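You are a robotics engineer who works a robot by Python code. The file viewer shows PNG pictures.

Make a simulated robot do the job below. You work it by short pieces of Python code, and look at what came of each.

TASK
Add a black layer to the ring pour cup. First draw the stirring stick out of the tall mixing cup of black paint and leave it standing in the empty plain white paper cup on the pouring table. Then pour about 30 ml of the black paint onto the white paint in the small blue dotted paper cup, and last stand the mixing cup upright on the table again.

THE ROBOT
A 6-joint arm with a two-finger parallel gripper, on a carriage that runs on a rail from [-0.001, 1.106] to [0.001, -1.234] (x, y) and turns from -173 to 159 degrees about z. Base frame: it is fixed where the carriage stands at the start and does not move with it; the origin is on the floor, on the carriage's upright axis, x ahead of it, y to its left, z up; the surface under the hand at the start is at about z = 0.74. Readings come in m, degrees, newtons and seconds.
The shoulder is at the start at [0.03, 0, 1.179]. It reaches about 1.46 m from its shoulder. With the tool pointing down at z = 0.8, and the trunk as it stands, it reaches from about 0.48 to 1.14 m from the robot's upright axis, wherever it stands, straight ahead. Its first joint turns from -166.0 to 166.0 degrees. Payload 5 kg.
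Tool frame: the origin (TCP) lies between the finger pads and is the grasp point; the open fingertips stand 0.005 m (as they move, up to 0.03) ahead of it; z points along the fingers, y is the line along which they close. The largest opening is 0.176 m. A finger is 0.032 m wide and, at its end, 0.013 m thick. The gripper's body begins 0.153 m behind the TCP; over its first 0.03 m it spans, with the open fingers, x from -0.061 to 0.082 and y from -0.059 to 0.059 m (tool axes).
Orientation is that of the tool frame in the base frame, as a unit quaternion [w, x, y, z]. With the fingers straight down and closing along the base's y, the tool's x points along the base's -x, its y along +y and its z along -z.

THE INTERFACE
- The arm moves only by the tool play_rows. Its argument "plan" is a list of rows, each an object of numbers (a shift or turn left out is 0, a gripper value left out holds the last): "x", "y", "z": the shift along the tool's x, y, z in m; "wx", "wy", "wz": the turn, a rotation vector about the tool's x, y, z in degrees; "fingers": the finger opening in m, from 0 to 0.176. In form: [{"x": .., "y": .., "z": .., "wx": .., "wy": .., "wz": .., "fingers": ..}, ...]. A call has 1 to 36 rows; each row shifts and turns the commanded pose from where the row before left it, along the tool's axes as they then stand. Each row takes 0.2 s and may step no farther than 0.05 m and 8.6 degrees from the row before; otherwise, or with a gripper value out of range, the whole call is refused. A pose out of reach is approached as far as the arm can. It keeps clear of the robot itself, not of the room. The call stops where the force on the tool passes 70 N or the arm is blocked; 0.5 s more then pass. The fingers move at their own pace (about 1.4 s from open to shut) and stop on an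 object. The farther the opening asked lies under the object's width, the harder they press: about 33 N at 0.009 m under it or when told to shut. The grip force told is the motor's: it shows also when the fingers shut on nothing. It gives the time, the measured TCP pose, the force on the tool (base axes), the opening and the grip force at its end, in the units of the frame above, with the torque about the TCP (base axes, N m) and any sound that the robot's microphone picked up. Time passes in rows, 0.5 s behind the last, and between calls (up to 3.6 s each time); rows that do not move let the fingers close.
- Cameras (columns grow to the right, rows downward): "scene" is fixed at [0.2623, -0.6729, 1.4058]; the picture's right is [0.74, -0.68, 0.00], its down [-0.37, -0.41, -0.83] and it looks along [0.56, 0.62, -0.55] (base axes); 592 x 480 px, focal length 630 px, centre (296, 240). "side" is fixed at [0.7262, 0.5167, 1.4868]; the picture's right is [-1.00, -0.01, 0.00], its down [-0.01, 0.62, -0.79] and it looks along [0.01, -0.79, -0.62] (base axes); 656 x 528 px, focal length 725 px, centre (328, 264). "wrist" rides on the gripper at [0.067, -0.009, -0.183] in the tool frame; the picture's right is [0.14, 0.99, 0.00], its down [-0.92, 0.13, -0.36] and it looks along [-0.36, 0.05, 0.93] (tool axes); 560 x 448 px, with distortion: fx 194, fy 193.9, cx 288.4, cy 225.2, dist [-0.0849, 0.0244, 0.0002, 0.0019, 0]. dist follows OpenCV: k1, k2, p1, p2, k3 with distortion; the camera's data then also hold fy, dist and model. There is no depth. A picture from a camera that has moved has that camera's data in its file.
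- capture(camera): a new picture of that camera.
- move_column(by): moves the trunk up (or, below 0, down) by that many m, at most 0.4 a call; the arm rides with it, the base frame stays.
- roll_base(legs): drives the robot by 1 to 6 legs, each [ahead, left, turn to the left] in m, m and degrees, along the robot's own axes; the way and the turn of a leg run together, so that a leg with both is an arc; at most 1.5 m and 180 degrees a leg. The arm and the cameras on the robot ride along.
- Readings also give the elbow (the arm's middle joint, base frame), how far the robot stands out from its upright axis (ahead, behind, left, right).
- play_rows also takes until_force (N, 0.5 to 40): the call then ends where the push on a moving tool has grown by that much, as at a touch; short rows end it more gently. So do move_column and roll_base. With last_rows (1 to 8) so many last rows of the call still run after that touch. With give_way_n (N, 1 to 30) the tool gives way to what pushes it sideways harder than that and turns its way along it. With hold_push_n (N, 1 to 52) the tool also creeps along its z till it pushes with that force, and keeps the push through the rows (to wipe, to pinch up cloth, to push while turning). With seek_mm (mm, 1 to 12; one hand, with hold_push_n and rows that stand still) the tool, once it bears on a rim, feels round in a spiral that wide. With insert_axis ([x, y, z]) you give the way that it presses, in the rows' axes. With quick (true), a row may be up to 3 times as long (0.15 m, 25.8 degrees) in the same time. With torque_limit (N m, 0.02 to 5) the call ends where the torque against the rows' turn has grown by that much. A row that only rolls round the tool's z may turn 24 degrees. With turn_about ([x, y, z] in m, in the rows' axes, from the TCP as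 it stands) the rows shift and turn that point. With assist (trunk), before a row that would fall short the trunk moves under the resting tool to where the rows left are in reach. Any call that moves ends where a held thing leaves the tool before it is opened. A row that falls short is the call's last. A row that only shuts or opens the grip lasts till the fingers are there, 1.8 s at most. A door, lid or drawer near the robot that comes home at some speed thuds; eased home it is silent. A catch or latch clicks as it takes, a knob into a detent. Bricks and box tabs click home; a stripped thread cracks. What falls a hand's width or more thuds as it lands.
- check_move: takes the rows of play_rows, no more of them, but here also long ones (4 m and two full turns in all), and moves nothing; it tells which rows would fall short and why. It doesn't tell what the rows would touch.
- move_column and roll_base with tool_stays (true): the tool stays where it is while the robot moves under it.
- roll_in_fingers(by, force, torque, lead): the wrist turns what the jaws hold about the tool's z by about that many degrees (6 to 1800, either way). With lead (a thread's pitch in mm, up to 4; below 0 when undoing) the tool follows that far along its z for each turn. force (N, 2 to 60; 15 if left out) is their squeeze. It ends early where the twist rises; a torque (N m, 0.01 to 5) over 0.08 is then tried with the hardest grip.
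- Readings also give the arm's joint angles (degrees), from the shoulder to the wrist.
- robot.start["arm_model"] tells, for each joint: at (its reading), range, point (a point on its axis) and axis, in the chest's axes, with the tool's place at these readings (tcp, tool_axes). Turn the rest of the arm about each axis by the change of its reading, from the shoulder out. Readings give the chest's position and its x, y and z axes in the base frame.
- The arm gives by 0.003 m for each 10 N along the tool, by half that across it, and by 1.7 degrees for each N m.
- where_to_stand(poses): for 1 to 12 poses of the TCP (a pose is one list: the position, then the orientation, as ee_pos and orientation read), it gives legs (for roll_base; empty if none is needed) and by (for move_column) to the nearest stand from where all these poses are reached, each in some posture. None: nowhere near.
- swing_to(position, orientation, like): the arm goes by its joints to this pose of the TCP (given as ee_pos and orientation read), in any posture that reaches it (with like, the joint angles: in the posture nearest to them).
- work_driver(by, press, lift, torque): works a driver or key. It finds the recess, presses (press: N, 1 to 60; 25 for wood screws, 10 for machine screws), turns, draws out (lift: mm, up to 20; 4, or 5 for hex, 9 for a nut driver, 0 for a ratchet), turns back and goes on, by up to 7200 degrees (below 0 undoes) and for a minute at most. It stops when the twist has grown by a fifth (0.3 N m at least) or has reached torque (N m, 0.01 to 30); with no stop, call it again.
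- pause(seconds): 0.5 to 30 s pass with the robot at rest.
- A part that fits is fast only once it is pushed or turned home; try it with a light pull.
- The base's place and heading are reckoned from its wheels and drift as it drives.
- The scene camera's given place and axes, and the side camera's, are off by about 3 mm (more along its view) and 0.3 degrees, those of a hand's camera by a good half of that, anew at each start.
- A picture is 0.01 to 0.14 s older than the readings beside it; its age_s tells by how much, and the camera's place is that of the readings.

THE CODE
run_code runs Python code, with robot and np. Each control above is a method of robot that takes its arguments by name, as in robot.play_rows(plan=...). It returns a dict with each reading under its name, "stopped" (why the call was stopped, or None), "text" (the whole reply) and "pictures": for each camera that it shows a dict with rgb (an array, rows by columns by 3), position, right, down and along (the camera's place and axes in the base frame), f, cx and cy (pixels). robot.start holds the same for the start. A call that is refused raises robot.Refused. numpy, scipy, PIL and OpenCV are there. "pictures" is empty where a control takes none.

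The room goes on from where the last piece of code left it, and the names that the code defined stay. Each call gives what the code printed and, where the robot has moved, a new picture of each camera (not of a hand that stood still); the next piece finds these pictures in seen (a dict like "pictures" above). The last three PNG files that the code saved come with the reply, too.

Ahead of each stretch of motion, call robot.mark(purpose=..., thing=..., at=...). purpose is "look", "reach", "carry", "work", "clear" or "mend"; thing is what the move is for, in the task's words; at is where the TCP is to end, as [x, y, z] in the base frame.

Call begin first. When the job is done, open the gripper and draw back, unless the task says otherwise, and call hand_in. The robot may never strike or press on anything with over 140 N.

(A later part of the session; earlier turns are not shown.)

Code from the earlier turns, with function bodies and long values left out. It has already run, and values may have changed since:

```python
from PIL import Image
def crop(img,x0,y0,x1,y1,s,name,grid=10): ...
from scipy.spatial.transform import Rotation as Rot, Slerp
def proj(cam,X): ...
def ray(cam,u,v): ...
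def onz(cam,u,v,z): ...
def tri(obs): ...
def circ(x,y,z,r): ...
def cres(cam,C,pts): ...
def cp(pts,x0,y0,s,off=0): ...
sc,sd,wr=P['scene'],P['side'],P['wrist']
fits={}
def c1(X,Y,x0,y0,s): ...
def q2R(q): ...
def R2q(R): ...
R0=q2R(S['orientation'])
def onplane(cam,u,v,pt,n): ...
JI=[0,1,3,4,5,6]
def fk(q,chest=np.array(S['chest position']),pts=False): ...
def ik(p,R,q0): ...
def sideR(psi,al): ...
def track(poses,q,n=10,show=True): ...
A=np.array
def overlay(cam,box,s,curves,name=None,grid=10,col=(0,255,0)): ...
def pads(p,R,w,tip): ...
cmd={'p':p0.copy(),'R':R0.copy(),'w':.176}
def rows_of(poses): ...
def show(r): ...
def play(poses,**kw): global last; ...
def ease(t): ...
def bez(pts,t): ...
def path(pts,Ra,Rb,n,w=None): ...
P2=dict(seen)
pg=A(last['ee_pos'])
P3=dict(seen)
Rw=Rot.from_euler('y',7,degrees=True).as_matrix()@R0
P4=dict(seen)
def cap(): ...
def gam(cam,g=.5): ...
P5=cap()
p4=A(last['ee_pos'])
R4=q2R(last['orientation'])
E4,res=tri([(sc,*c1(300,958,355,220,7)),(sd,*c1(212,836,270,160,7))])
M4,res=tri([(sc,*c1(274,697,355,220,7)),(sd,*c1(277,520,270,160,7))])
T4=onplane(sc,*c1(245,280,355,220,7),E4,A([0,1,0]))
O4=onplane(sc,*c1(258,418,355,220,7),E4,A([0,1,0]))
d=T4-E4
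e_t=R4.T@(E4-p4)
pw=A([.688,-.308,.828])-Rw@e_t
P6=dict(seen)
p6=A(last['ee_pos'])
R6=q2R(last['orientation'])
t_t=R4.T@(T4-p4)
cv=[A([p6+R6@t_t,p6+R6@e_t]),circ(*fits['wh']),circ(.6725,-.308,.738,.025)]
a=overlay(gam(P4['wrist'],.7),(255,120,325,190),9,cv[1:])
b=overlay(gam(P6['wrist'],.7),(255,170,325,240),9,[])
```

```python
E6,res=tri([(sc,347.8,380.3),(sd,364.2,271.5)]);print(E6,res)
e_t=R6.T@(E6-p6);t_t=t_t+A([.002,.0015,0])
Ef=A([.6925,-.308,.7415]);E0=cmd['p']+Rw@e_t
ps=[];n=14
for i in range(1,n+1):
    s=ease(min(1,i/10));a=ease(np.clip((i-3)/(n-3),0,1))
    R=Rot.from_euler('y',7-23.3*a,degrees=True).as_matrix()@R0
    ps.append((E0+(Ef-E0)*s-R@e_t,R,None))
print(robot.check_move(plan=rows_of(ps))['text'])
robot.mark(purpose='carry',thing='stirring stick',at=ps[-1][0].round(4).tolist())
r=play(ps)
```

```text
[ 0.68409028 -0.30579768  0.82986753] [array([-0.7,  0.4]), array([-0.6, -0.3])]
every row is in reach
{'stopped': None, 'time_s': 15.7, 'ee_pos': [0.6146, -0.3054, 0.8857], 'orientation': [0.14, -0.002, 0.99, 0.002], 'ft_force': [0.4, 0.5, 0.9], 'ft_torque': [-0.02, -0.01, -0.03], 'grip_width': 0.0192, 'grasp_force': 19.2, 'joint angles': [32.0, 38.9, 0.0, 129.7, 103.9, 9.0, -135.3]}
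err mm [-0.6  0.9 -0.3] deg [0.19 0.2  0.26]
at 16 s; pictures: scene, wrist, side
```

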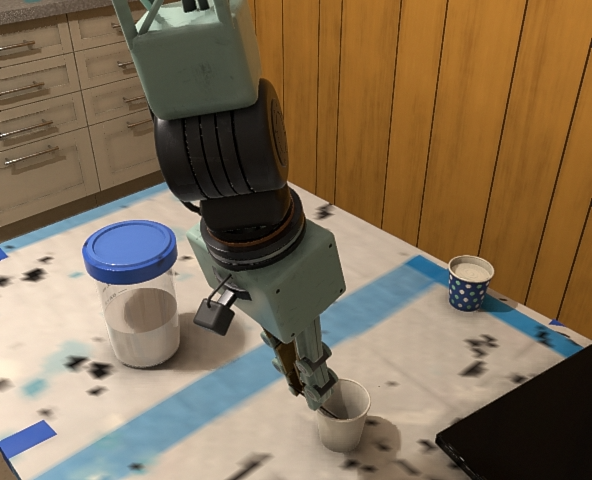

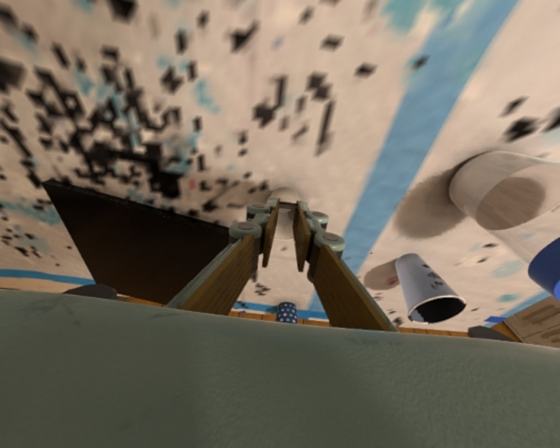

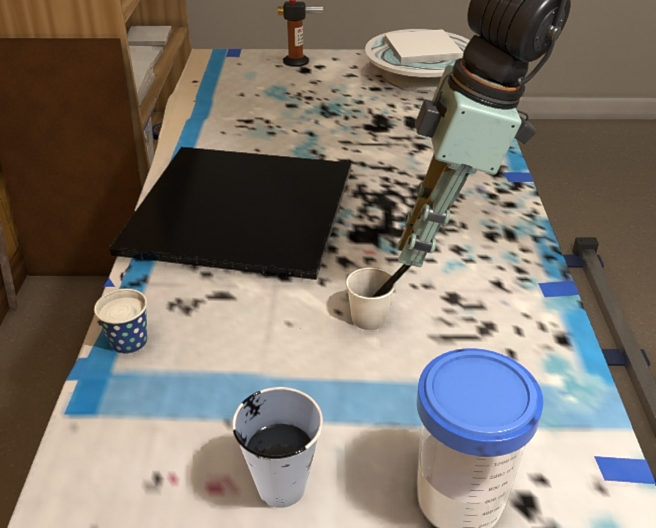

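```python
P7=dict(seen);p7=A(last['ee_pos']);R7=q2R(last['orientation'])
cv=[A([p7+R7@t_t,p7+R7@e_t]),circ(*fits['wh']),circ(.6725,-.308,.738,.024)]
a=overlay(P7['scene'],(290,360,390,460),7,cv)
b=overlay(P7['side'],(335,240,435,340),7,cv)
Image.fromarray(np.hstack([a,b])).save('a.png')
print(p7+R7@e_t)
# pour model
def vol(tilt,rb=.0275,rt=.0465,H=.119,head=0.):
    z=(np.arange(600)+.5)/600*H;r=rb+(rt-rb)*z/H;t=np.radians(tilt)
    x0=rt-((H-z)*np.cos(t)+head)/np.sin(t)
    c=np.clip(x0/r,-1,1);Ar=r*r*(np.arccos(c)-c*np.sqrt(1-c*c))
    return Ar.sum()*H/600*1e6
def vlev(h,rb=.0275,rt=.0465,H=.119):
    r=rb+(rt-rb)*h/H;return np.pi*h/3*(rb*rb+rb*r+r*r)*1e6
print([ (h,round(vlev(h))) for h in(.064,.066,.068)])
print([(t,round(vol(t))) for t in range(40,68,2)])
overlay(gam(P2['wrist'],.6),(245,105,350,215),8,[circ(.7878,-.0067,.8562,.0465),circ(.7878,-.0067,.805,.0382)],'b.png')
```

```text
[ 0.69137857 -0.30623063  0.74092137]
[(0.064, 216), (0.066, 225), (0.068, 234)]
[(40, 304), (42, 291), (44, 277), (46, 263), (48, 249), (50, 234), (52, 218), (54, 201), (56, 183), (58, 165), (60, 145), (62, 126), (64, 107), (66, 89)]
at 16 s; pictures: a.png, b.png
```

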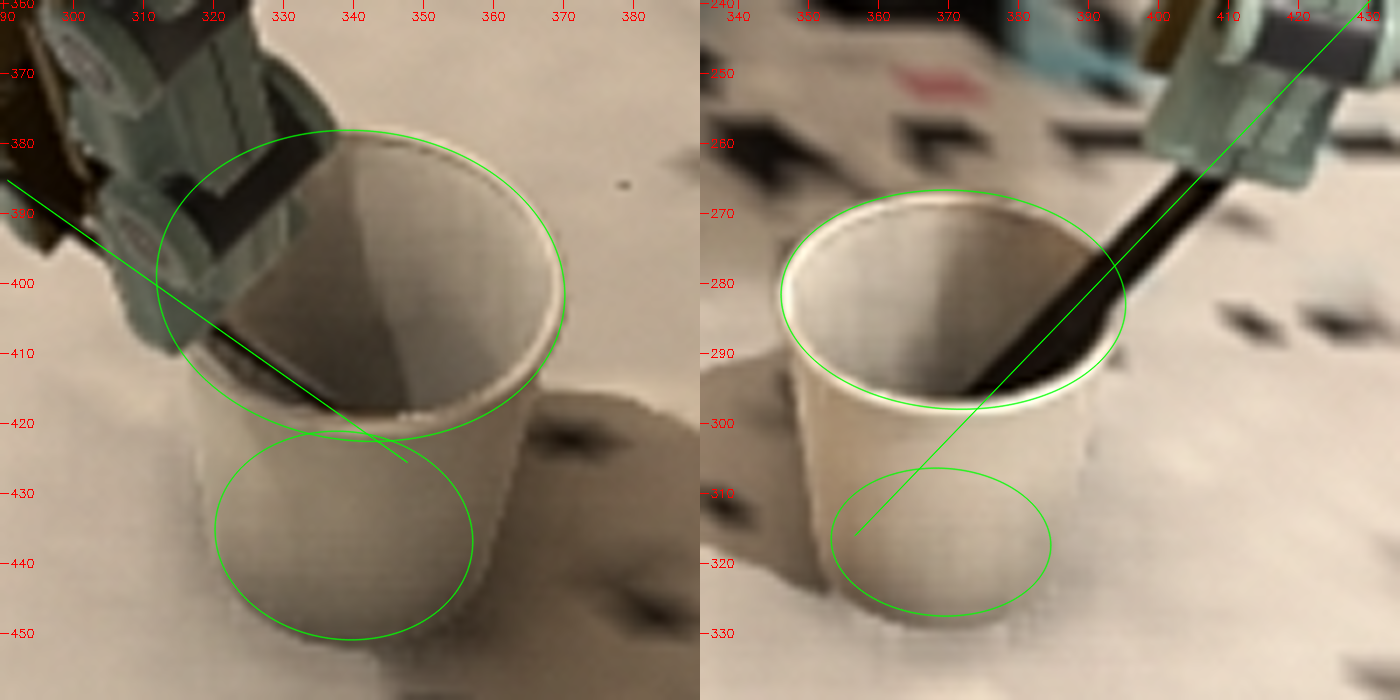

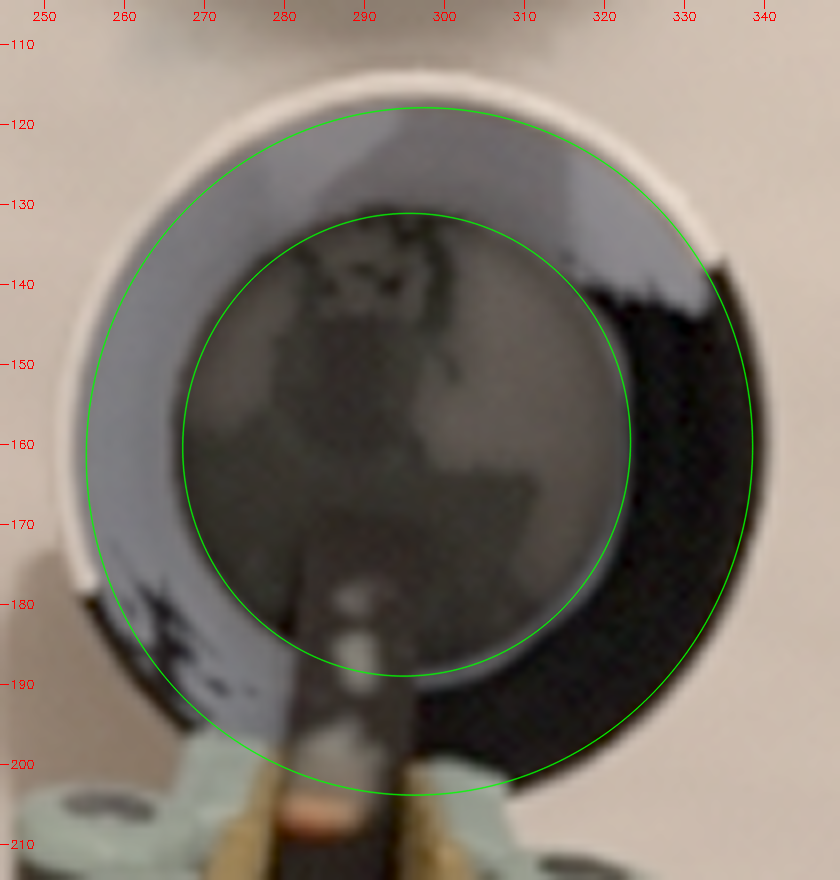

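```python
pa=cmd['p']+[-.002,-.001,-.002];Ra=cmd['R']
robot.mark(purpose='carry',thing='stirring stick',at=pa.round(4).tolist())
r=play(path([cmd['p'],pa],Ra,Ra,2))
pc=A([.66,-.285,1.0])
robot.mark(purpose='clear',thing='stirring stick',at=pc.tolist())
r=play([(pa,Ra,.05)]+path([pa,pa+[0,0,.085],pc],Ra,R0,9,w=.07))
```

```text
{'stopped': None, 'time_s': 16.5, 'ee_pos': [0.6118, -0.3055, 0.8853], 'orientation': [0.141, -0.002, 0.99, 0.003], 'ft_force': [0.3, -0.3, 1.0], 'ft_torque': [0.01, -0.07, 0.02], 'grip_width': 0.0192, 'grasp_force': 19.5, 'joint angles': [32.2, 38.9, 0.0, 130.0, 105.6, 9.2, -137.2]}
err mm [-1.4  1.8  1.3] deg [0.31 0.09 0.28]
{'stopped': None, 'time_s': 20.0, 'ee_pos': [0.6593, -0.2853, 0.9989], 'orientation': [-0.001, 0.001, 1.0, 0.0], 'ft_force': [0.6, -0.8, -0.6], 'ft_torque': [0.02, 0.05, 0.0], 'grip_width': 0.0698, 'grasp_force': 0.1, 'joint angles': [24.3, 33.1, 0.0, 113.2, -0.1, 33.8, -24.2]}
err mm [-0.7 -0.3 -1.1] deg [-0.    0.11 -0.11]
at 20 s; pictures: scene, wrist, side
```

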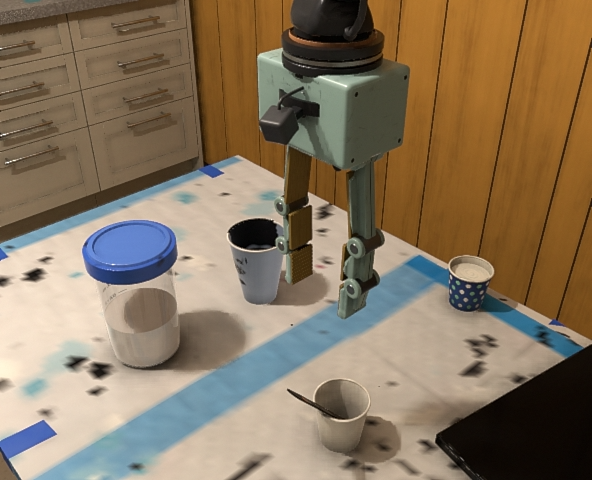

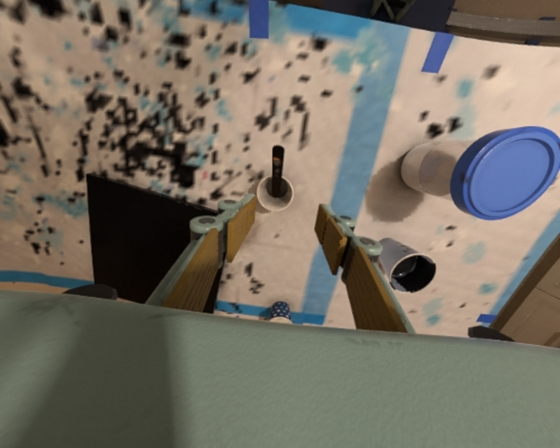

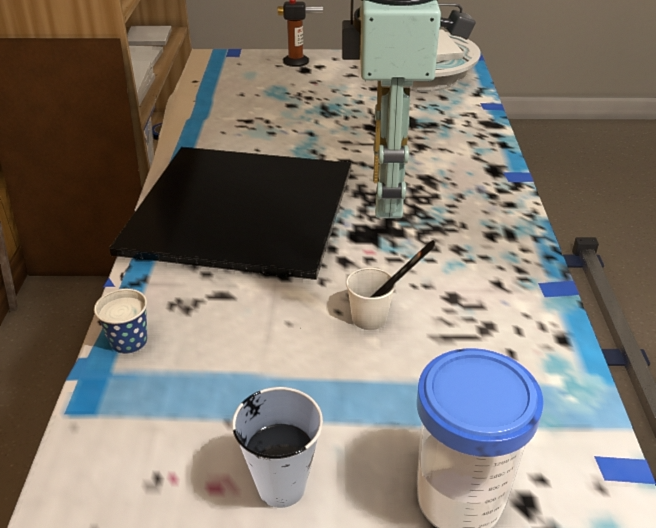

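```python
P8=dict(seen)
ZT=.7358;C0=A([.788,-.0063,ZT]);D0=A([1.0297,-.2548,.8043])
psi,al=-68,15
Rg=sideR(psi,al)
pgc=C0+[0,0,.049]-Rg[:,2]*.006
ppre=pgc-Rg[:,2]*.10+[0,0,.005]
def box(x,y,z,st=.006):
    g=np.meshgrid(*[np.linspace(a,b,max(2,int(abs(b-a)/st)+1)) for a,b in(x,y,z)]);return np.c_[g[0].ravel(),g[1].ravel(),g[2].ravel()]
def handpts(w):
    L=[box((-.061,.061),(-.06,.06),(-.27,-.153),.015),box((.05,.10),(-.03,.02),(-.22,-.17),.015),box((-.07,.07),(-.07,.07),(-.40,-.27),.02)]
    for s in(-1,1):
        L.append(box((-.016,.016),(s*w/2,s*(w/2+.014)),(-.01,.03)))
        L.append(box((-.02,.02),(s*w/2,s*(w/2+.028)),(-.085,-.003)))
    return np.vstack(L)
def dcyl(X,c,r,zt):
    dr=np.hypot(X[:,0]-c[0],X[:,1]-c[1])-r;dz=X[:,2]-zt
    return np.where((dr>0)&(dz>0),np.hypot(dr,dz),np.maximum(dr,dz)).min()
def audit(ps,H,q,obst,every=2):
    for i,(p,R,w) in enumerate(ps):
        q,e=ik(p,R,q);X=p+H@R.T
        if i%every==0 or i==len(ps)-1: print(i,p.round(3),q[JI].round(0),{k:int(1e3*dcyl(X,*o)) for k,o in obst.items()},'tab',int(1e3*(X[:,2].min()-ZT)))
    rw=rows_of(ps);print('max step',max(np.linalg.norm([r['x'],r['y'],r['z']]) for r in rw[1:]),max(np.linalg.norm([r['wx'],r['wy'],r['wz']]) for r in rw[1:]))
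    return q
OB={'jar':((.577,.009),.063,.932),'mix':(C0,.05,.858),'stick':((.62,-.308),.06,.885)}
ps_re=path([cmd['p'],[.80,-.05,1.03],[.72,.19,.90],ppre],R0,Rg,24,w=.125)
q=audit(ps_re,handpts(.125),last['joint angles'],OB)
print(robot.check_move(plan=rows_of(ps_re))['text'])
# pour poses
def cupPose(lip,tilt,yaw):
    ph=np.radians(psi-60);u=A([np.cos(ph),np.sin(ph),0]);k=np.cross([0,0,1],u)
    Rc=Rot.from_euler('z',yaw,degrees=True).as_matrix()@Rot.from_rotvec(k*np.radians(tilt)).as_matrix()
    base=lip-Rc@(u*.048+[0,0,.121]);return base,Rc
G={'p':pgc-C0,'R':Rg}
def toolOf(base,Rc): return base+Rc@G['p'],Rc@G['R']
cupP=np.vstack([circ(0,0,h,.029+(.048-.029)*h/.12+(.002 if h>.118 else 0))[::30] for h in np.linspace(0,.121,25)])
HC=np.vstack([handpts(.078),(cupP-G['p'])@Rg])
for yaw in(0,10):
    ph=np.radians(psi-60+yaw);u=A([np.cos(ph),np.sin(ph),0])
    lip=D0-u*.010+[0,0,.027]
    ps=[toolOf(*cupPose(lip,t,yaw))+(None,) for t in(30,35,40,45,50,55,60)]
    audit(ps,HC,q,{'dot':(D0,.0372,.806)},1)
```

```text
0 [ 0.662 -0.281  1.   ] [ 24.  33. 113.  -1.  34. -24.] {'jar': 163, 'mix': 209, 'stick': 85} tab 234
2 [ 0.677 -0.255  1.003] [ 20.  33. 112.  -6.  35. -19.] {'jar': 144, 'mix': 186, 'stick': 91} tab 232
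4 [ 0.699 -0.206  1.004] [ 13.  35. 110. -15.  39. -11.] {'jar': 113, 'mix': 149, 'stick': 101} tab 227
6 [ 0.721 -0.142  1.   ] [  4.  37. 108. -24.  44.  -5.] {'jar': 78, 'mix': 109, 'stick': 131} tab 215
8 [ 0.737 -0.071  0.987] [ -5.  40. 105. -32.  51.  -1.] {'jar': 47, 'mix': 80, 'stick': 181} tab 196
10 [ 0.745 -0.003  0.965] [-14.  45. 102. -39.  58.   1.] {'jar': 36, 'mix': 64, 'stick': 240} tab 170
12 [0.746 0.055 0.936] [-22.  51. 100. -46.  64.  -0.] {'jar': 41, 'mix': 68, 'stick': 295} tab 142
14 [0.744 0.093 0.903] [-27.  56.  99. -53.  69.  -2.] {'jar': 48, 'mix': 42, 'stick': 324} tab 115
16 [0.742 0.111 0.872] [-31.  61. 100. -60.  72.  -4.] {'jar': 49, 'mix': 45, 'stick': 326} tab 92
18 [0.743 0.11  0.847] [-33.  65. 102. -67.  74.  -5.] {'jar': 47, 'mix': 47, 'stick': 314} tab 75
20 [0.746 0.1   0.828] [-33.  68. 104. -73.  75.  -5.] {'jar': 39, 'mix': 47, 'stick': 298} tab 64
22 [0.749 0.09  0.818] [-33.  69. 105. -77.  76.  -5.] {'jar': 36, 'mix': 43, 'stick': 286} tab 58
23 [0.75  0.089 0.817] [-33.  69. 105. -78.  76.  -5.] {'jar': 36, 'mix': 43, 'stick': 284} tab 58
max step 0.03732262587752591 7.93955338590812
every row is in reach
0 [ 1.081 -0.181  0.796] [  -4.   72.   80. -101.   52.   -2.] {'dot': -5} tab 0
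1 [ 1.082 -0.179  0.803] [  -4.   70.   82. -104.   50.    3.] {'dot': 0} tab 7
2 [ 1.084 -0.177  0.81 ] [  -3.   69.   84. -106.   47.    9.] {'dot': 1} tab 15
3 [ 1.085 -0.176  0.817] [  -2.   67.   86. -110.   45.   16.] {'dot': 4} tab 23
4 [ 1.085 -0.176  0.825] [  -2.   66.   88. -114.   43.   23.] {'dot': 7} tab 29
5 [ 1.085 -0.175  0.833] [  -1.   65.   90. -119.   41.   31.] {'dot': 10} tab 35
6 [ 1.085 -0.176  0.84 ] [   0.   63.   92. -124.   40.   39.] {'dot': 13} tab 42
max step 0.0075819357339470565 5.000000000000005
0 [ 1.067 -0.174  0.796] [  -3.   69.   89. -118.   50.    8.] {'dot': -5} tab 0
1 [ 1.069 -0.171  0.803] [  -2.   68.   91. -121.   48.   14.] {'dot': 0} tab 7
2 [ 1.07  -0.169  0.81 ] [  -1.   66.   92. -124.   45.   20.] {'dot': 1} tab 15
3 [ 1.07  -0.168  0.817] [  -1.   65.   94. -128.   43.   27.] {'dot': 4} tab 23
4 [ 1.071 -0.167  0.825] [   0.   64.   95. -133.   42.   34.] {'dot': 7} tab 29
5 [ 1.071 -0.167  0.833] [   1.   63.   97. -138.   40.   41.] {'dot': 10} tab 35
6 [ 1.071 -0.167  0.84 ] [   2.   62.   98. -144.   40.   50.] {'dot': 13} tab 42
max step 0.007581935733947067 5.000000000000005
at 20 s; pictures: scene, wrist, side
```

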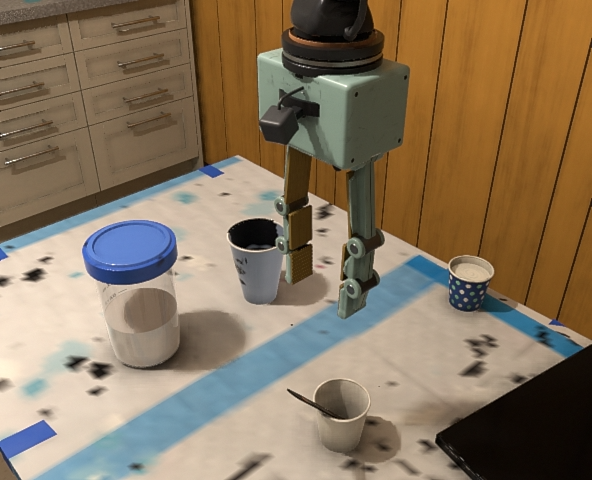

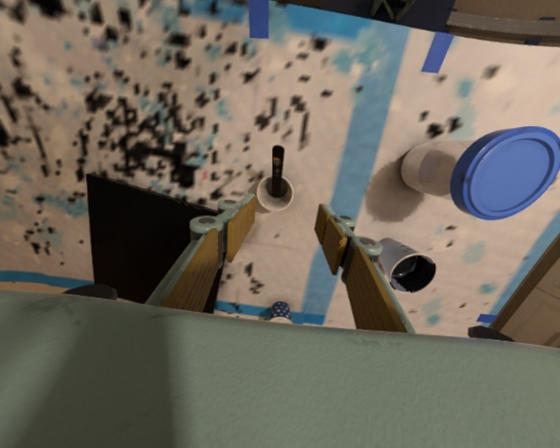

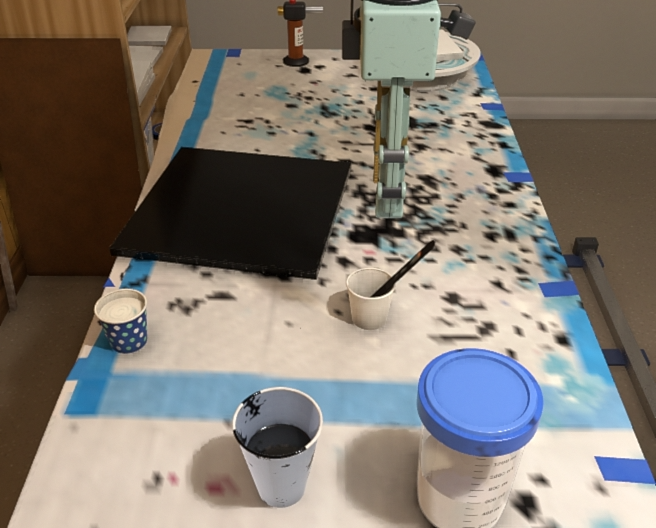

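```python
ps_re=path([cmd['p'],[.82,-.05,1.03],[.74,.19,.90],ppre],R0,Rg,24,w=.12)
robot.mark(purpose='reach',thing='mixing cup of black paint',at=pgc.round(4).tolist())
r=play(ps_re);print(r['text'])
```

```text
{'stopped': None, 'time_s': 25.2, 'ee_pos': [0.7481, 0.09, 0.8171], 'orientation': [0.341, 0.659, -0.442, 0.505], 'ft_force': [-0.3, 0.8, 0.2], 'ft_torque': [-0.02, 0.03, -0.04], 'grip_width': 0.1205, 'grasp_force': 0.2, 'joint angles': [-33.0, 69.3, 0.0, 105.4, -77.8, 76.2, -5.5]}
err mm [-1.5  1.4 -0.1] deg [-0.1   0.14  0.17]
time_s: 25.2
ee_pos: [0.7481, 0.09, 0.8171]
orientation: [0.341, 0.659, -0.442, 0.505]
ft_force: [-0.3, 0.8, 0.2]
ft_torque: [-0.02, 0.03, -0.04]
grip_width: 0.1205
grasp_force: 0.2
joint angles: [-33.0, 69.3, 0.0, 105.4, -77.8, 76.2, -5.5]
elbow: [0.554, 0.3399, 1.3653]
joints allow a turn about the tool's z of: [170.0, -160.0]
trunk travel left (down, up): [-0.146, 0.204]
robot x, y, heading: [-0.0008, -0.0009, 0.1]
stands out: [0.827, 0.247, 1.336, 1.464]
chest position: [0.0, 0.001, 1.1804]
chest axes: [[1.0, 0.0001, 0.0001], [-0.0001, 1.0, 0.0], [-0.0001, 0.0, 1.0]]
at 25 s; pictures: scene, wrist, side
```

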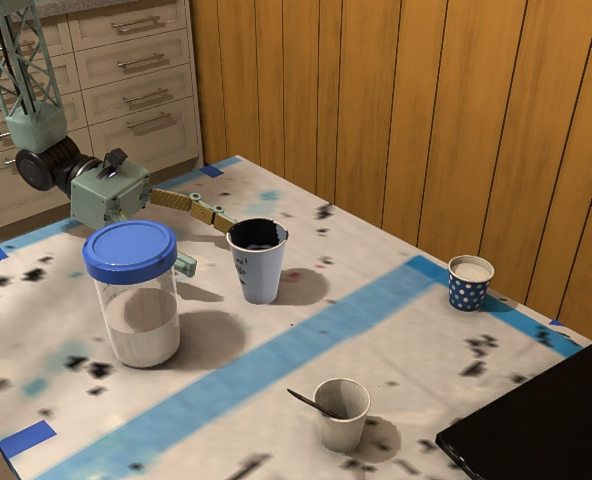

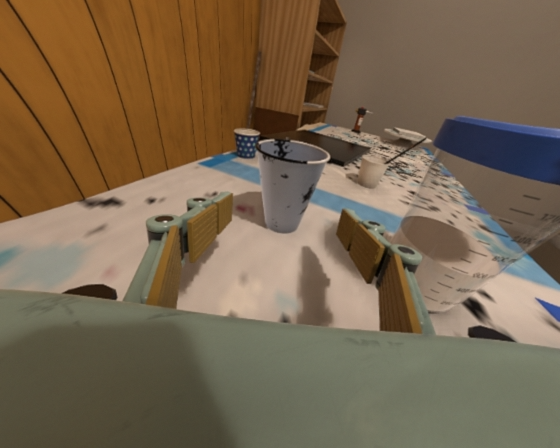

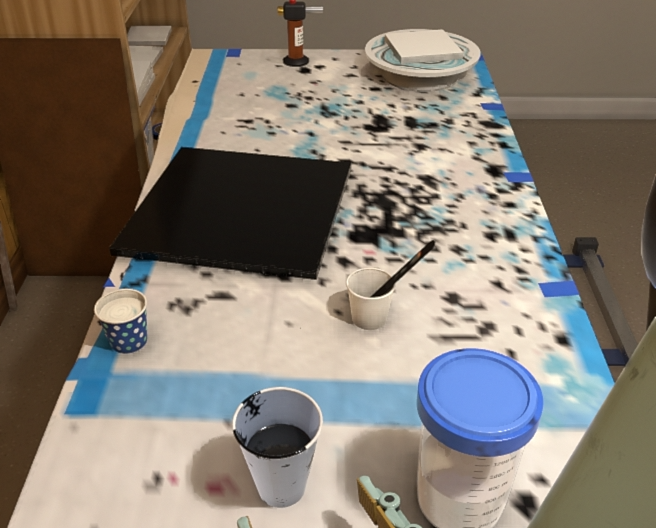

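```python
P9=dict(seen);p9=A(last['ee_pos']);R9=q2R(last['orientation'])
cv=[circ(C0[0],C0[1],.8555,.0495),circ(C0[0],C0[1],ZT,.029),circ(C0[0],C0[1],ZT+.065,.0393),circ(D0[0],D0[1],.8035,.037),circ(D0[0],D0[1],ZT,.0265)]+pads(p9,R9,.1205,.022)
overlay(P9['wrist'],(205,115,375,255),8,cv,'a.png')
```

```text
at 25 s; pictures: a.png
```

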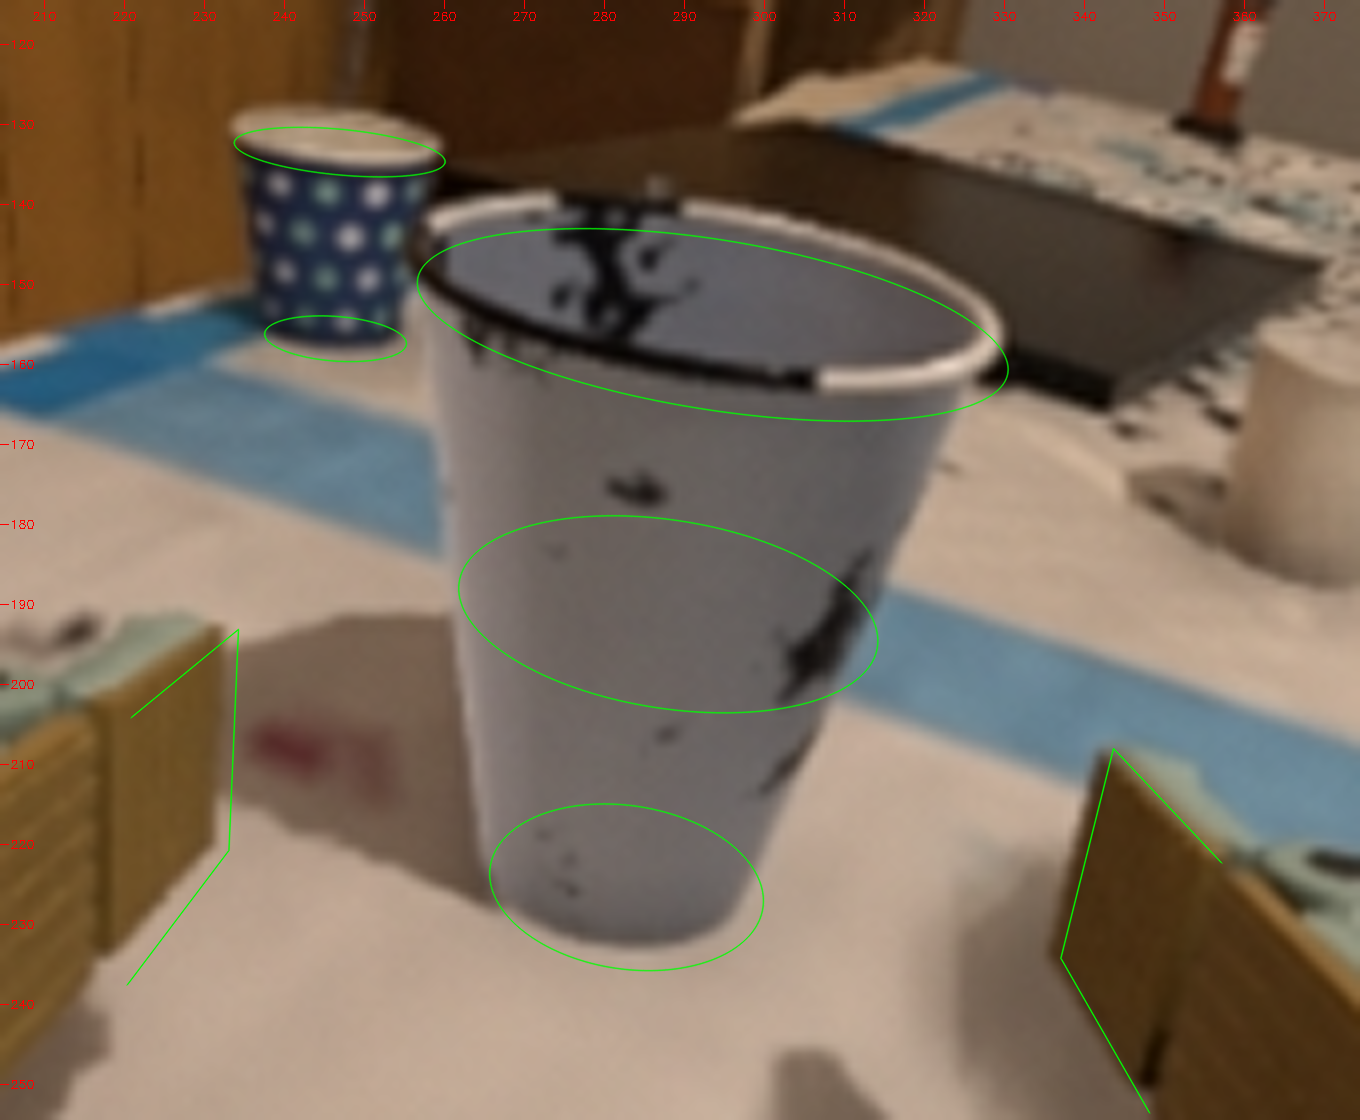

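```python
pgc2=pgc+[.001,-.001,.003]
robot.mark(purpose='reach',thing='mixing cup of black paint',at=pgc2.round(4).tolist())
ps=path([cmd['p'],pgc2],Rg,Rg,7,w=.105)+[(pgc2,Rg,.074)]+[(pgc2,Rg,None)]*2
r=play(ps);print(r['text'])
```

```text
{'stopped': None, 'time_s': 28.0, 'ee_pos': [0.7863, 0.0002, 0.7891], 'orientation': [0.34, 0.659, -0.441, 0.506], 'ft_force': [0.6, -0.5, -0.7], 'ft_torque': [0.01, -0.03, 0.0], 'grip_width': 0.0741, 'grasp_force': 0.7, 'joint angles': [-25.1, 71.6, 0.0, 105.2, -86.1, 75.3, -3.4]}
err mm [-0.5  2.1 -0.3] deg [-0.14  0.06  0.34]
time_s: 28.0
ee_pos: [0.7863, 0.0002, 0.7891]
orientation: [0.34, 0.659, -0.441, 0.506]
ft_force: [0.6, -0.5, -0.7]
mean force: [0.52, -0.07, 0.07]
ft_torque: [0.01, -0.03, 0.0]
grip_width: 0.0741
grasp_force: 0.7
joint angles: [-25.1, 71.6, 0.0, 105.2, -86.1, 75.3, -3.4]
elbow: [0.5992, 0.2675, 1.3411]
joints allow a turn about the tool's z of: [170.0, -170.0]
trunk travel left (down, up): [-0.146, 0.204]
robot x, y, heading: [-0.0008, -0.0009, 0.1]
stands out: [0.846, 0.247, 1.336, 1.464]
chest position: [0.0001, 0.0009, 1.1804]
chest axes: [[1.0, 0.0, 0.0], [0.0, 1.0, 0.0], [0.0, 0.0, 1.0]]
at 28 s; pictures: scene, wrist, side
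```

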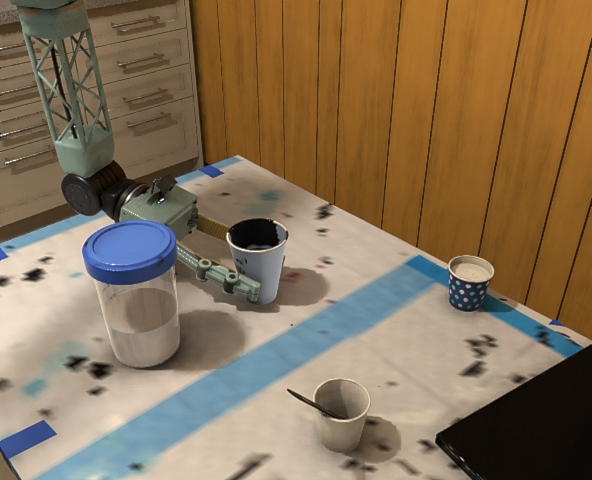

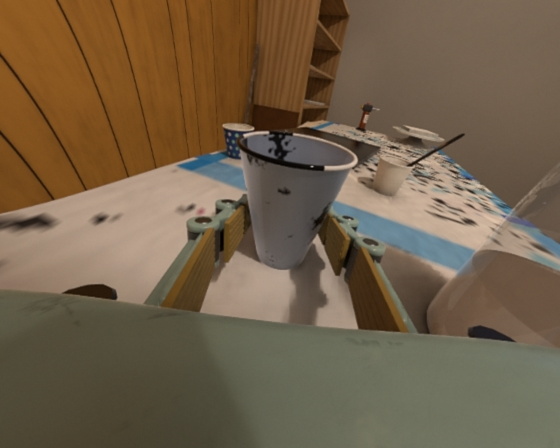

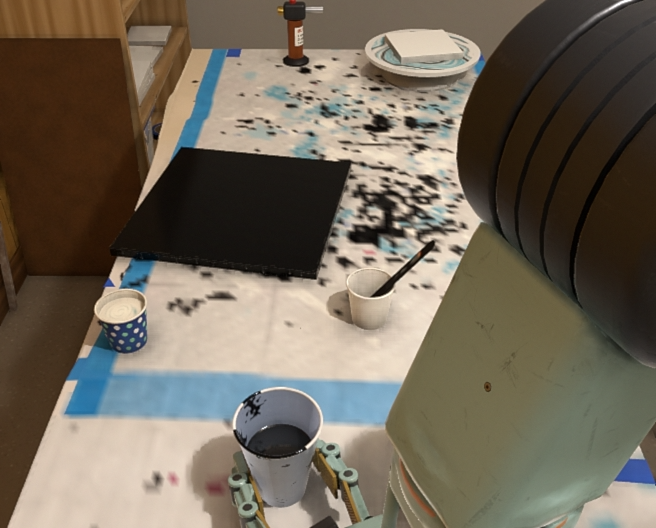

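```python
P10=dict(seen)
r=play([(pgc2,Rg,.069)]+[(pgc2,Rg,None)]*2);print(r['mean force'] if 'mean force' in r else r.keys())
P11=cap()
a=crop(P10['side']['rgb'],215,378,375,528,4,None);b=crop(P11['side']['rgb'],215,378,375,528,4,None)
c=crop(P10['wrist']['rgb'],210,120,370,280,4,None);d=crop(P11['wrist']['rgb'],210,120,370,280,4,None)
Image.fromarray(np.vstack([np.hstack([a,b]),np.hstack([c,d])])).save('a.png')
```

```text
{'stopped': None, 'time_s': 29.2, 'ee_pos': [0.7862, 0.0002, 0.7894], 'orientation': [0.34, 0.658, -0.442, 0.505], 'ft_force': [-0.2, -0.9, 1.3], 'ft_torque': [0.04, -0.06, -0.03], 'grip_width': 0.0721, 'grasp_force': 10.5, 'joint angles': [-25.1, 71.6, 0.0, 105.2, -86.1, 75.3, -3.3]}
err mm [-0.6  2.1  0. ] deg [-0.07  0.04  0.17]
[-0.1, -0.25, 0.8]
None None None
at 29 s; pictures: scene, wrist, side, a.png
```

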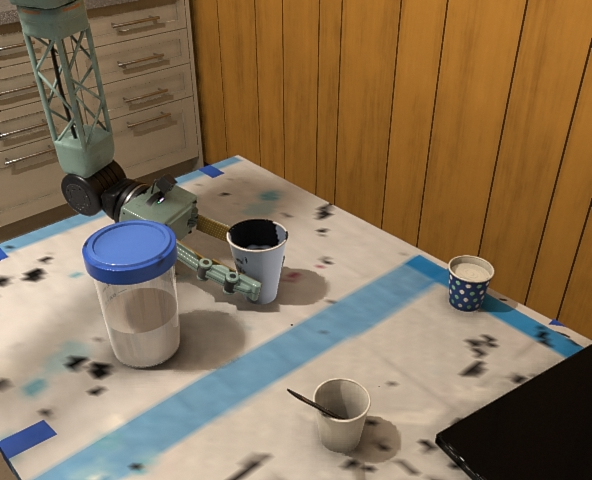

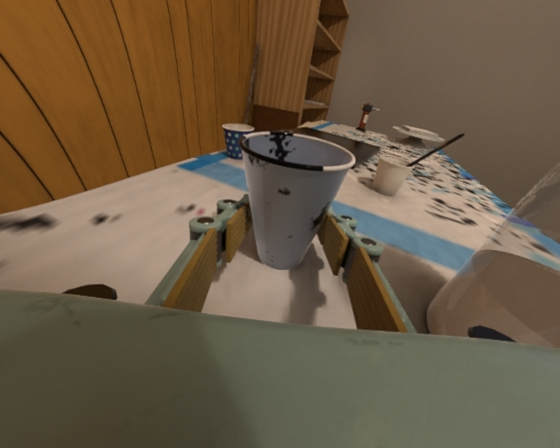

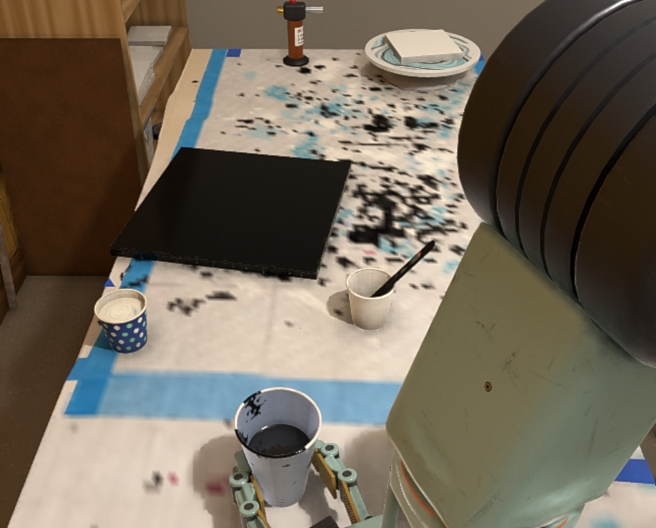

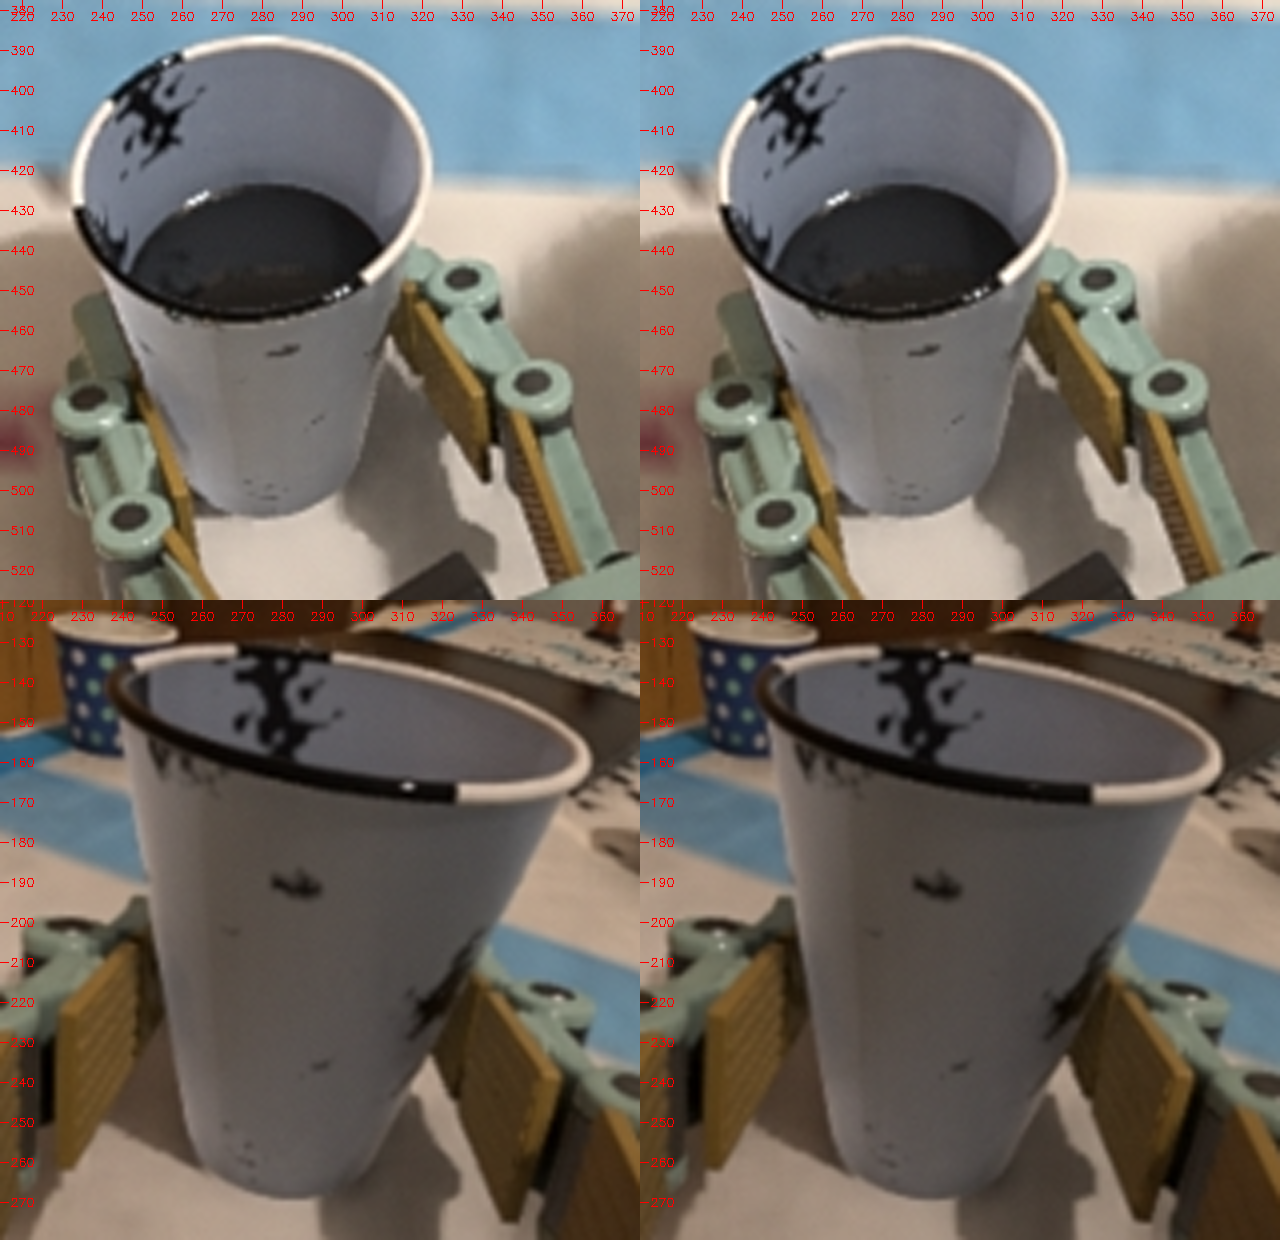

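```python
pG=A(last['ee_pos']);RG=q2R(last['orientation'])
G={'p':pG-C0,'R':Rg}
pl=pgc2+[.012,-.008,.04]
robot.mark(purpose='carry',thing='mixing cup of black paint',at=[1.07,-.167,.825])
r=play(path([pgc2,pgc2+[0,0,.03],pl],Rg,Rg,6))
P12=cap()
c=crop(P11['wrist']['rgb'],210,120,370,280,4,None);d=crop(P12['wrist']['rgb'],210,120,370,280,4,None)
Image.fromarray(np.hstack([c,d])).save('a.png')
```

```text
{'stopped': None, 'time_s': 30.9, 'ee_pos': [0.7965, -0.0087, 0.8279], 'orientation': [0.342, 0.657, -0.442, 0.505], 'ft_force': [-0.3, 0.2, -3.5], 'ft_torque': [-0.01, 0.01, 0.03], 'grip_width': 0.0721, 'grasp_force': 10.3, 'joint angles': [-24.1, 68.2, 0.0, 106.5, -86.5, 75.3, -5.6]}
err mm [-2.3  1.2 -1.5] deg [-0.26  0.08  0.01]
None None None
at 31 s; pictures: scene, wrist, side, a.png
```

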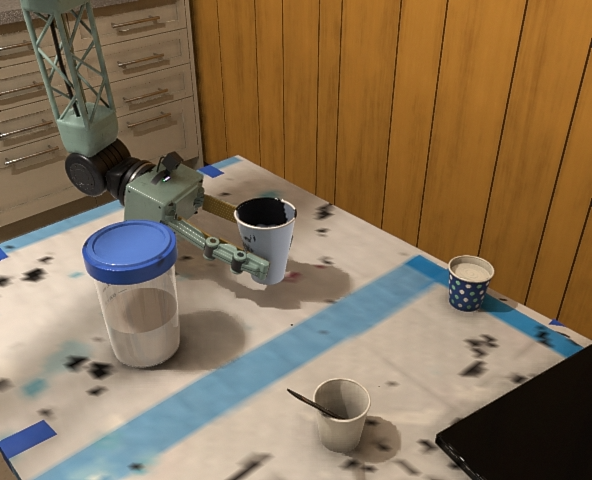

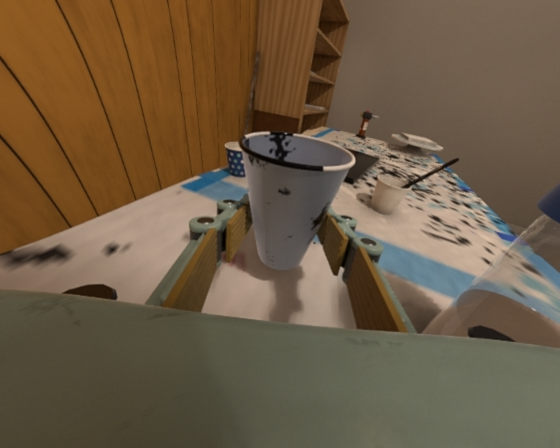

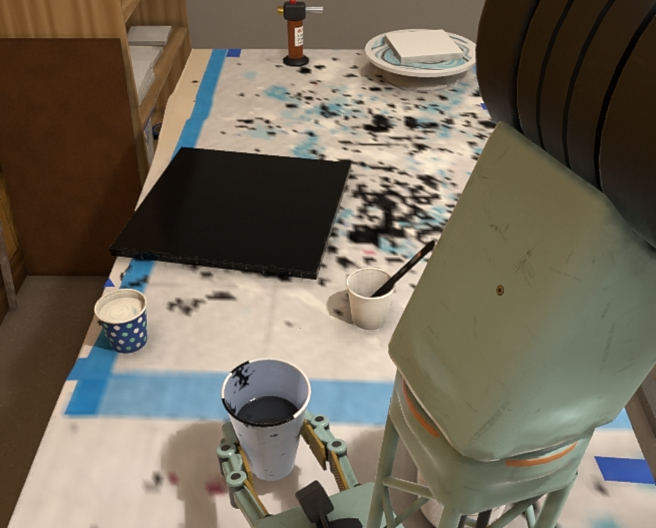

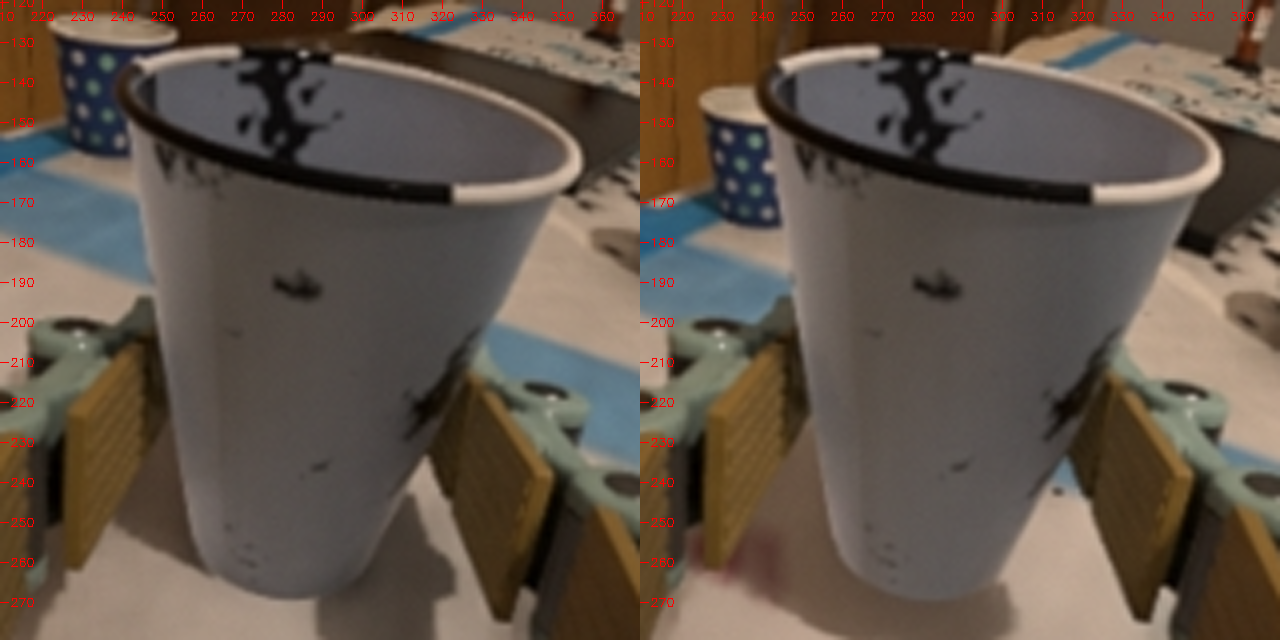

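```python
YAW=8
ph=np.radians(psi-60+YAW);U=A([np.cos(ph),np.sin(ph),0])
def pourPose(back,hgt,tilt,dx=np.zeros(3)): return toolOf(*cupPose(D0-U*back+[0,0,hgt]+dx,tilt,YAW))
pe,Re=pourPose(.022,.05,40)
n=26;ps=[]
for i in range(1,n+1):
    s=ease(i/n);a=ease(np.clip((i-8)/(n-8),0,1))
    ps.append((bez([cmd['p'],[.90,-.05,.87],[1.07,-.12,.85],pe],s),toolOf(*cupPose(D0,40*a,YAW*s))[1],None))
HC=np.vstack([handpts(.074),(cupP-G['p'])@Rg])
audit(ps,HC,last['joint angles'],{'dot':(D0,.0372,.806),'jar':OB['jar']})
print(robot.check_move(plan=rows_of(ps))['text'])
assert min(dcyl(p+HC@R.T,D0,.0372,.806) for p,R,_ in ps)>.015
r=play(ps)
```

```text
0 [ 0.8  -0.01  0.83] [-24.  68. 106. -87.  75.  -6.] {'dot': 252, 'jar': 72} tab 40
2 [ 0.81  -0.014  0.834] [-23.  68. 106. -87.  75.  -7.] {'dot': 244, 'jar': 80} tab 44
4 [ 0.83  -0.022  0.84 ] [-22.  68. 104. -89.  75.  -8.] {'dot': 228, 'jar': 97} tab 50
6 [ 0.858 -0.034  0.846] [-20.  68. 102. -90.  75. -11.] {'dot': 202, 'jar': 118} tab 56
8 [ 0.894 -0.049  0.851] [-18.  68.  99. -92.  74. -14.] {'dot': 170, 'jar': 141} tab 60
10 [ 0.933 -0.066  0.853] [-16.  68.  96. -95.  71. -15.] {'dot': 136, 'jar': 157} tab 62
12 [ 0.973 -0.085  0.853] [-14.  67.  93. -97.  68. -14.] {'dot': 105, 'jar': 172} tab 59
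14 [ 1.01  -0.104  0.851] [ -11.   67.   91. -100.   63.  -11.] {'dot': 79, 'jar': 183} tab 55
16 [ 1.039 -0.122  0.848] [  -9.   67.   89. -103.   58.   -7.] {'dot': 54, 'jar': 185} tab 50
18 [ 1.059 -0.137  0.844] [  -7.   66.   89. -107.   53.   -1.] {'dot': 34, 'jar': 180} tab 45
20 [ 1.071 -0.148  0.84 ] [  -5.   66.   89. -111.   49.    5.] {'dot': 23, 'jar': 170} tab 41
22 [ 1.076 -0.156  0.838] [  -3.   65.   90. -115.   46.   11.] {'dot': 18, 'jar': 162} tab 39
24 [ 1.077 -0.16   0.836] [  -3.   65.   91. -118.   45.   15.] {'dot': 16, 'jar': 156} tab 38
25 [ 1.078 -0.161  0.836] [  -2.   65.   91. -118.   45.   16.] {'dot': 16, 'jar': 156} tab 38
max step 0.022277370300419538 3.3470672973403297
every row is in reach
{'stopped': None, 'time_s': 37.3, 'ee_pos': [1.0765, -0.1602, 0.8335], 'orientation': [0.015, 0.645, -0.581, 0.496], 'ft_force': [0.9, 0.7, -2.8], 'ft_torque': [-0.01, -0.02, -0.04], 'grip_width': 0.0721, 'grasp_force': 10.6, 'joint angles': [-2.6, 64.8, 0.0, 91.2, -118.5, 45.0, 15.9]}
err mm [-1.1  0.8 -2.6] deg [-0.06 -0.06 -0.06]
at 37 s; pictures: scene, wrist, side
```

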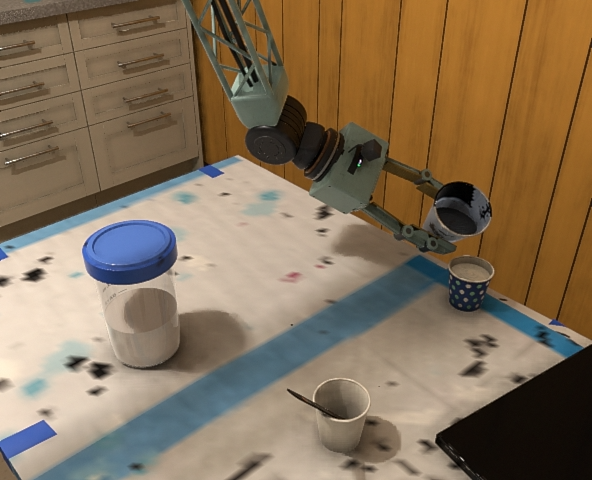

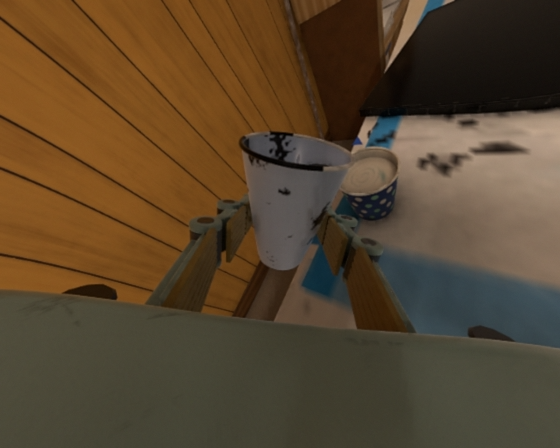

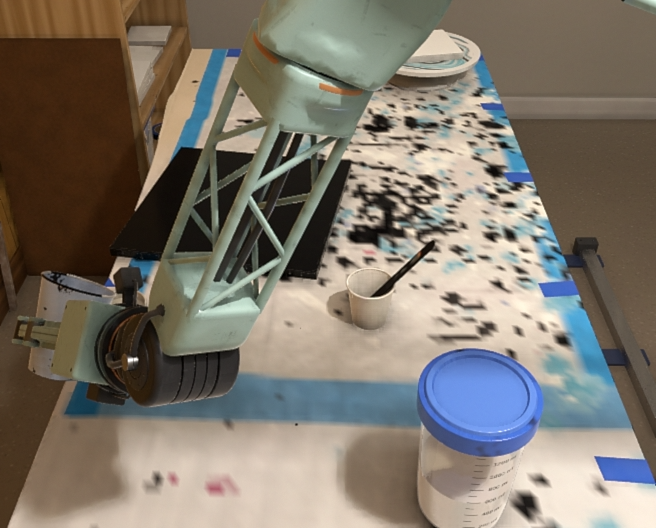

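```python
def avgcap(c,n=6):
    L=[robot.capture(camera=c)['pictures'][c] for _ in range(n)]
    o=dict(L[-1]);o['f32']=np.mean([l['rgb'] for l in L],0);o['rgb']=o['f32'].round().astype(np.uint8);return o
def cupNow():
    p=A(last['ee_pos']);R=q2R(last['orientation']);Rc=R@RG.T
    return p-Rc@G['p'],Rc
def cupCurves():
    b,Rc=cupNow();rim=b+circ(0,0,.1205,.049)@Rc.T;lip=rim[rim[:,2].argmin()]
    print('tilt',np.degrees(np.arccos(Rc[2,2])).round(2),'lip rel dot',((lip-D0)*1e3).round(1))
    return [rim,b+circ(0,0,0,.029)@Rc.T,A([lip,[lip[0],lip[1],.792]])]
S13,W13=avgcap('scene'),avgcap('wrist')
cv=cupCurves()+[circ(*D0,.037),circ(D0[0],D0[1],.792,.032)]
Image.fromarray(np.hstack([overlay(gam(S13,.7),(405,170,505,320),7,c) for c in(cv,[])])).save('a.png')
Image.fromarray(np.hstack([overlay(gam(W13,.8),(310,125,410,235),7,c) for c in(cv,[])])).save('b.png')
c=crop(P12['wrist']['rgb'],210,120,370,280,4,None);d=overlay(W13,(210,120,370,280),4,cv)
Image.fromarray(np.hstack([c,d])).save('c.png')
```

```text
tilt 40.05 lip rel dot [ 9.4 19.6 46.3]
at 41 s; pictures: a.png, b.png, c.png
```

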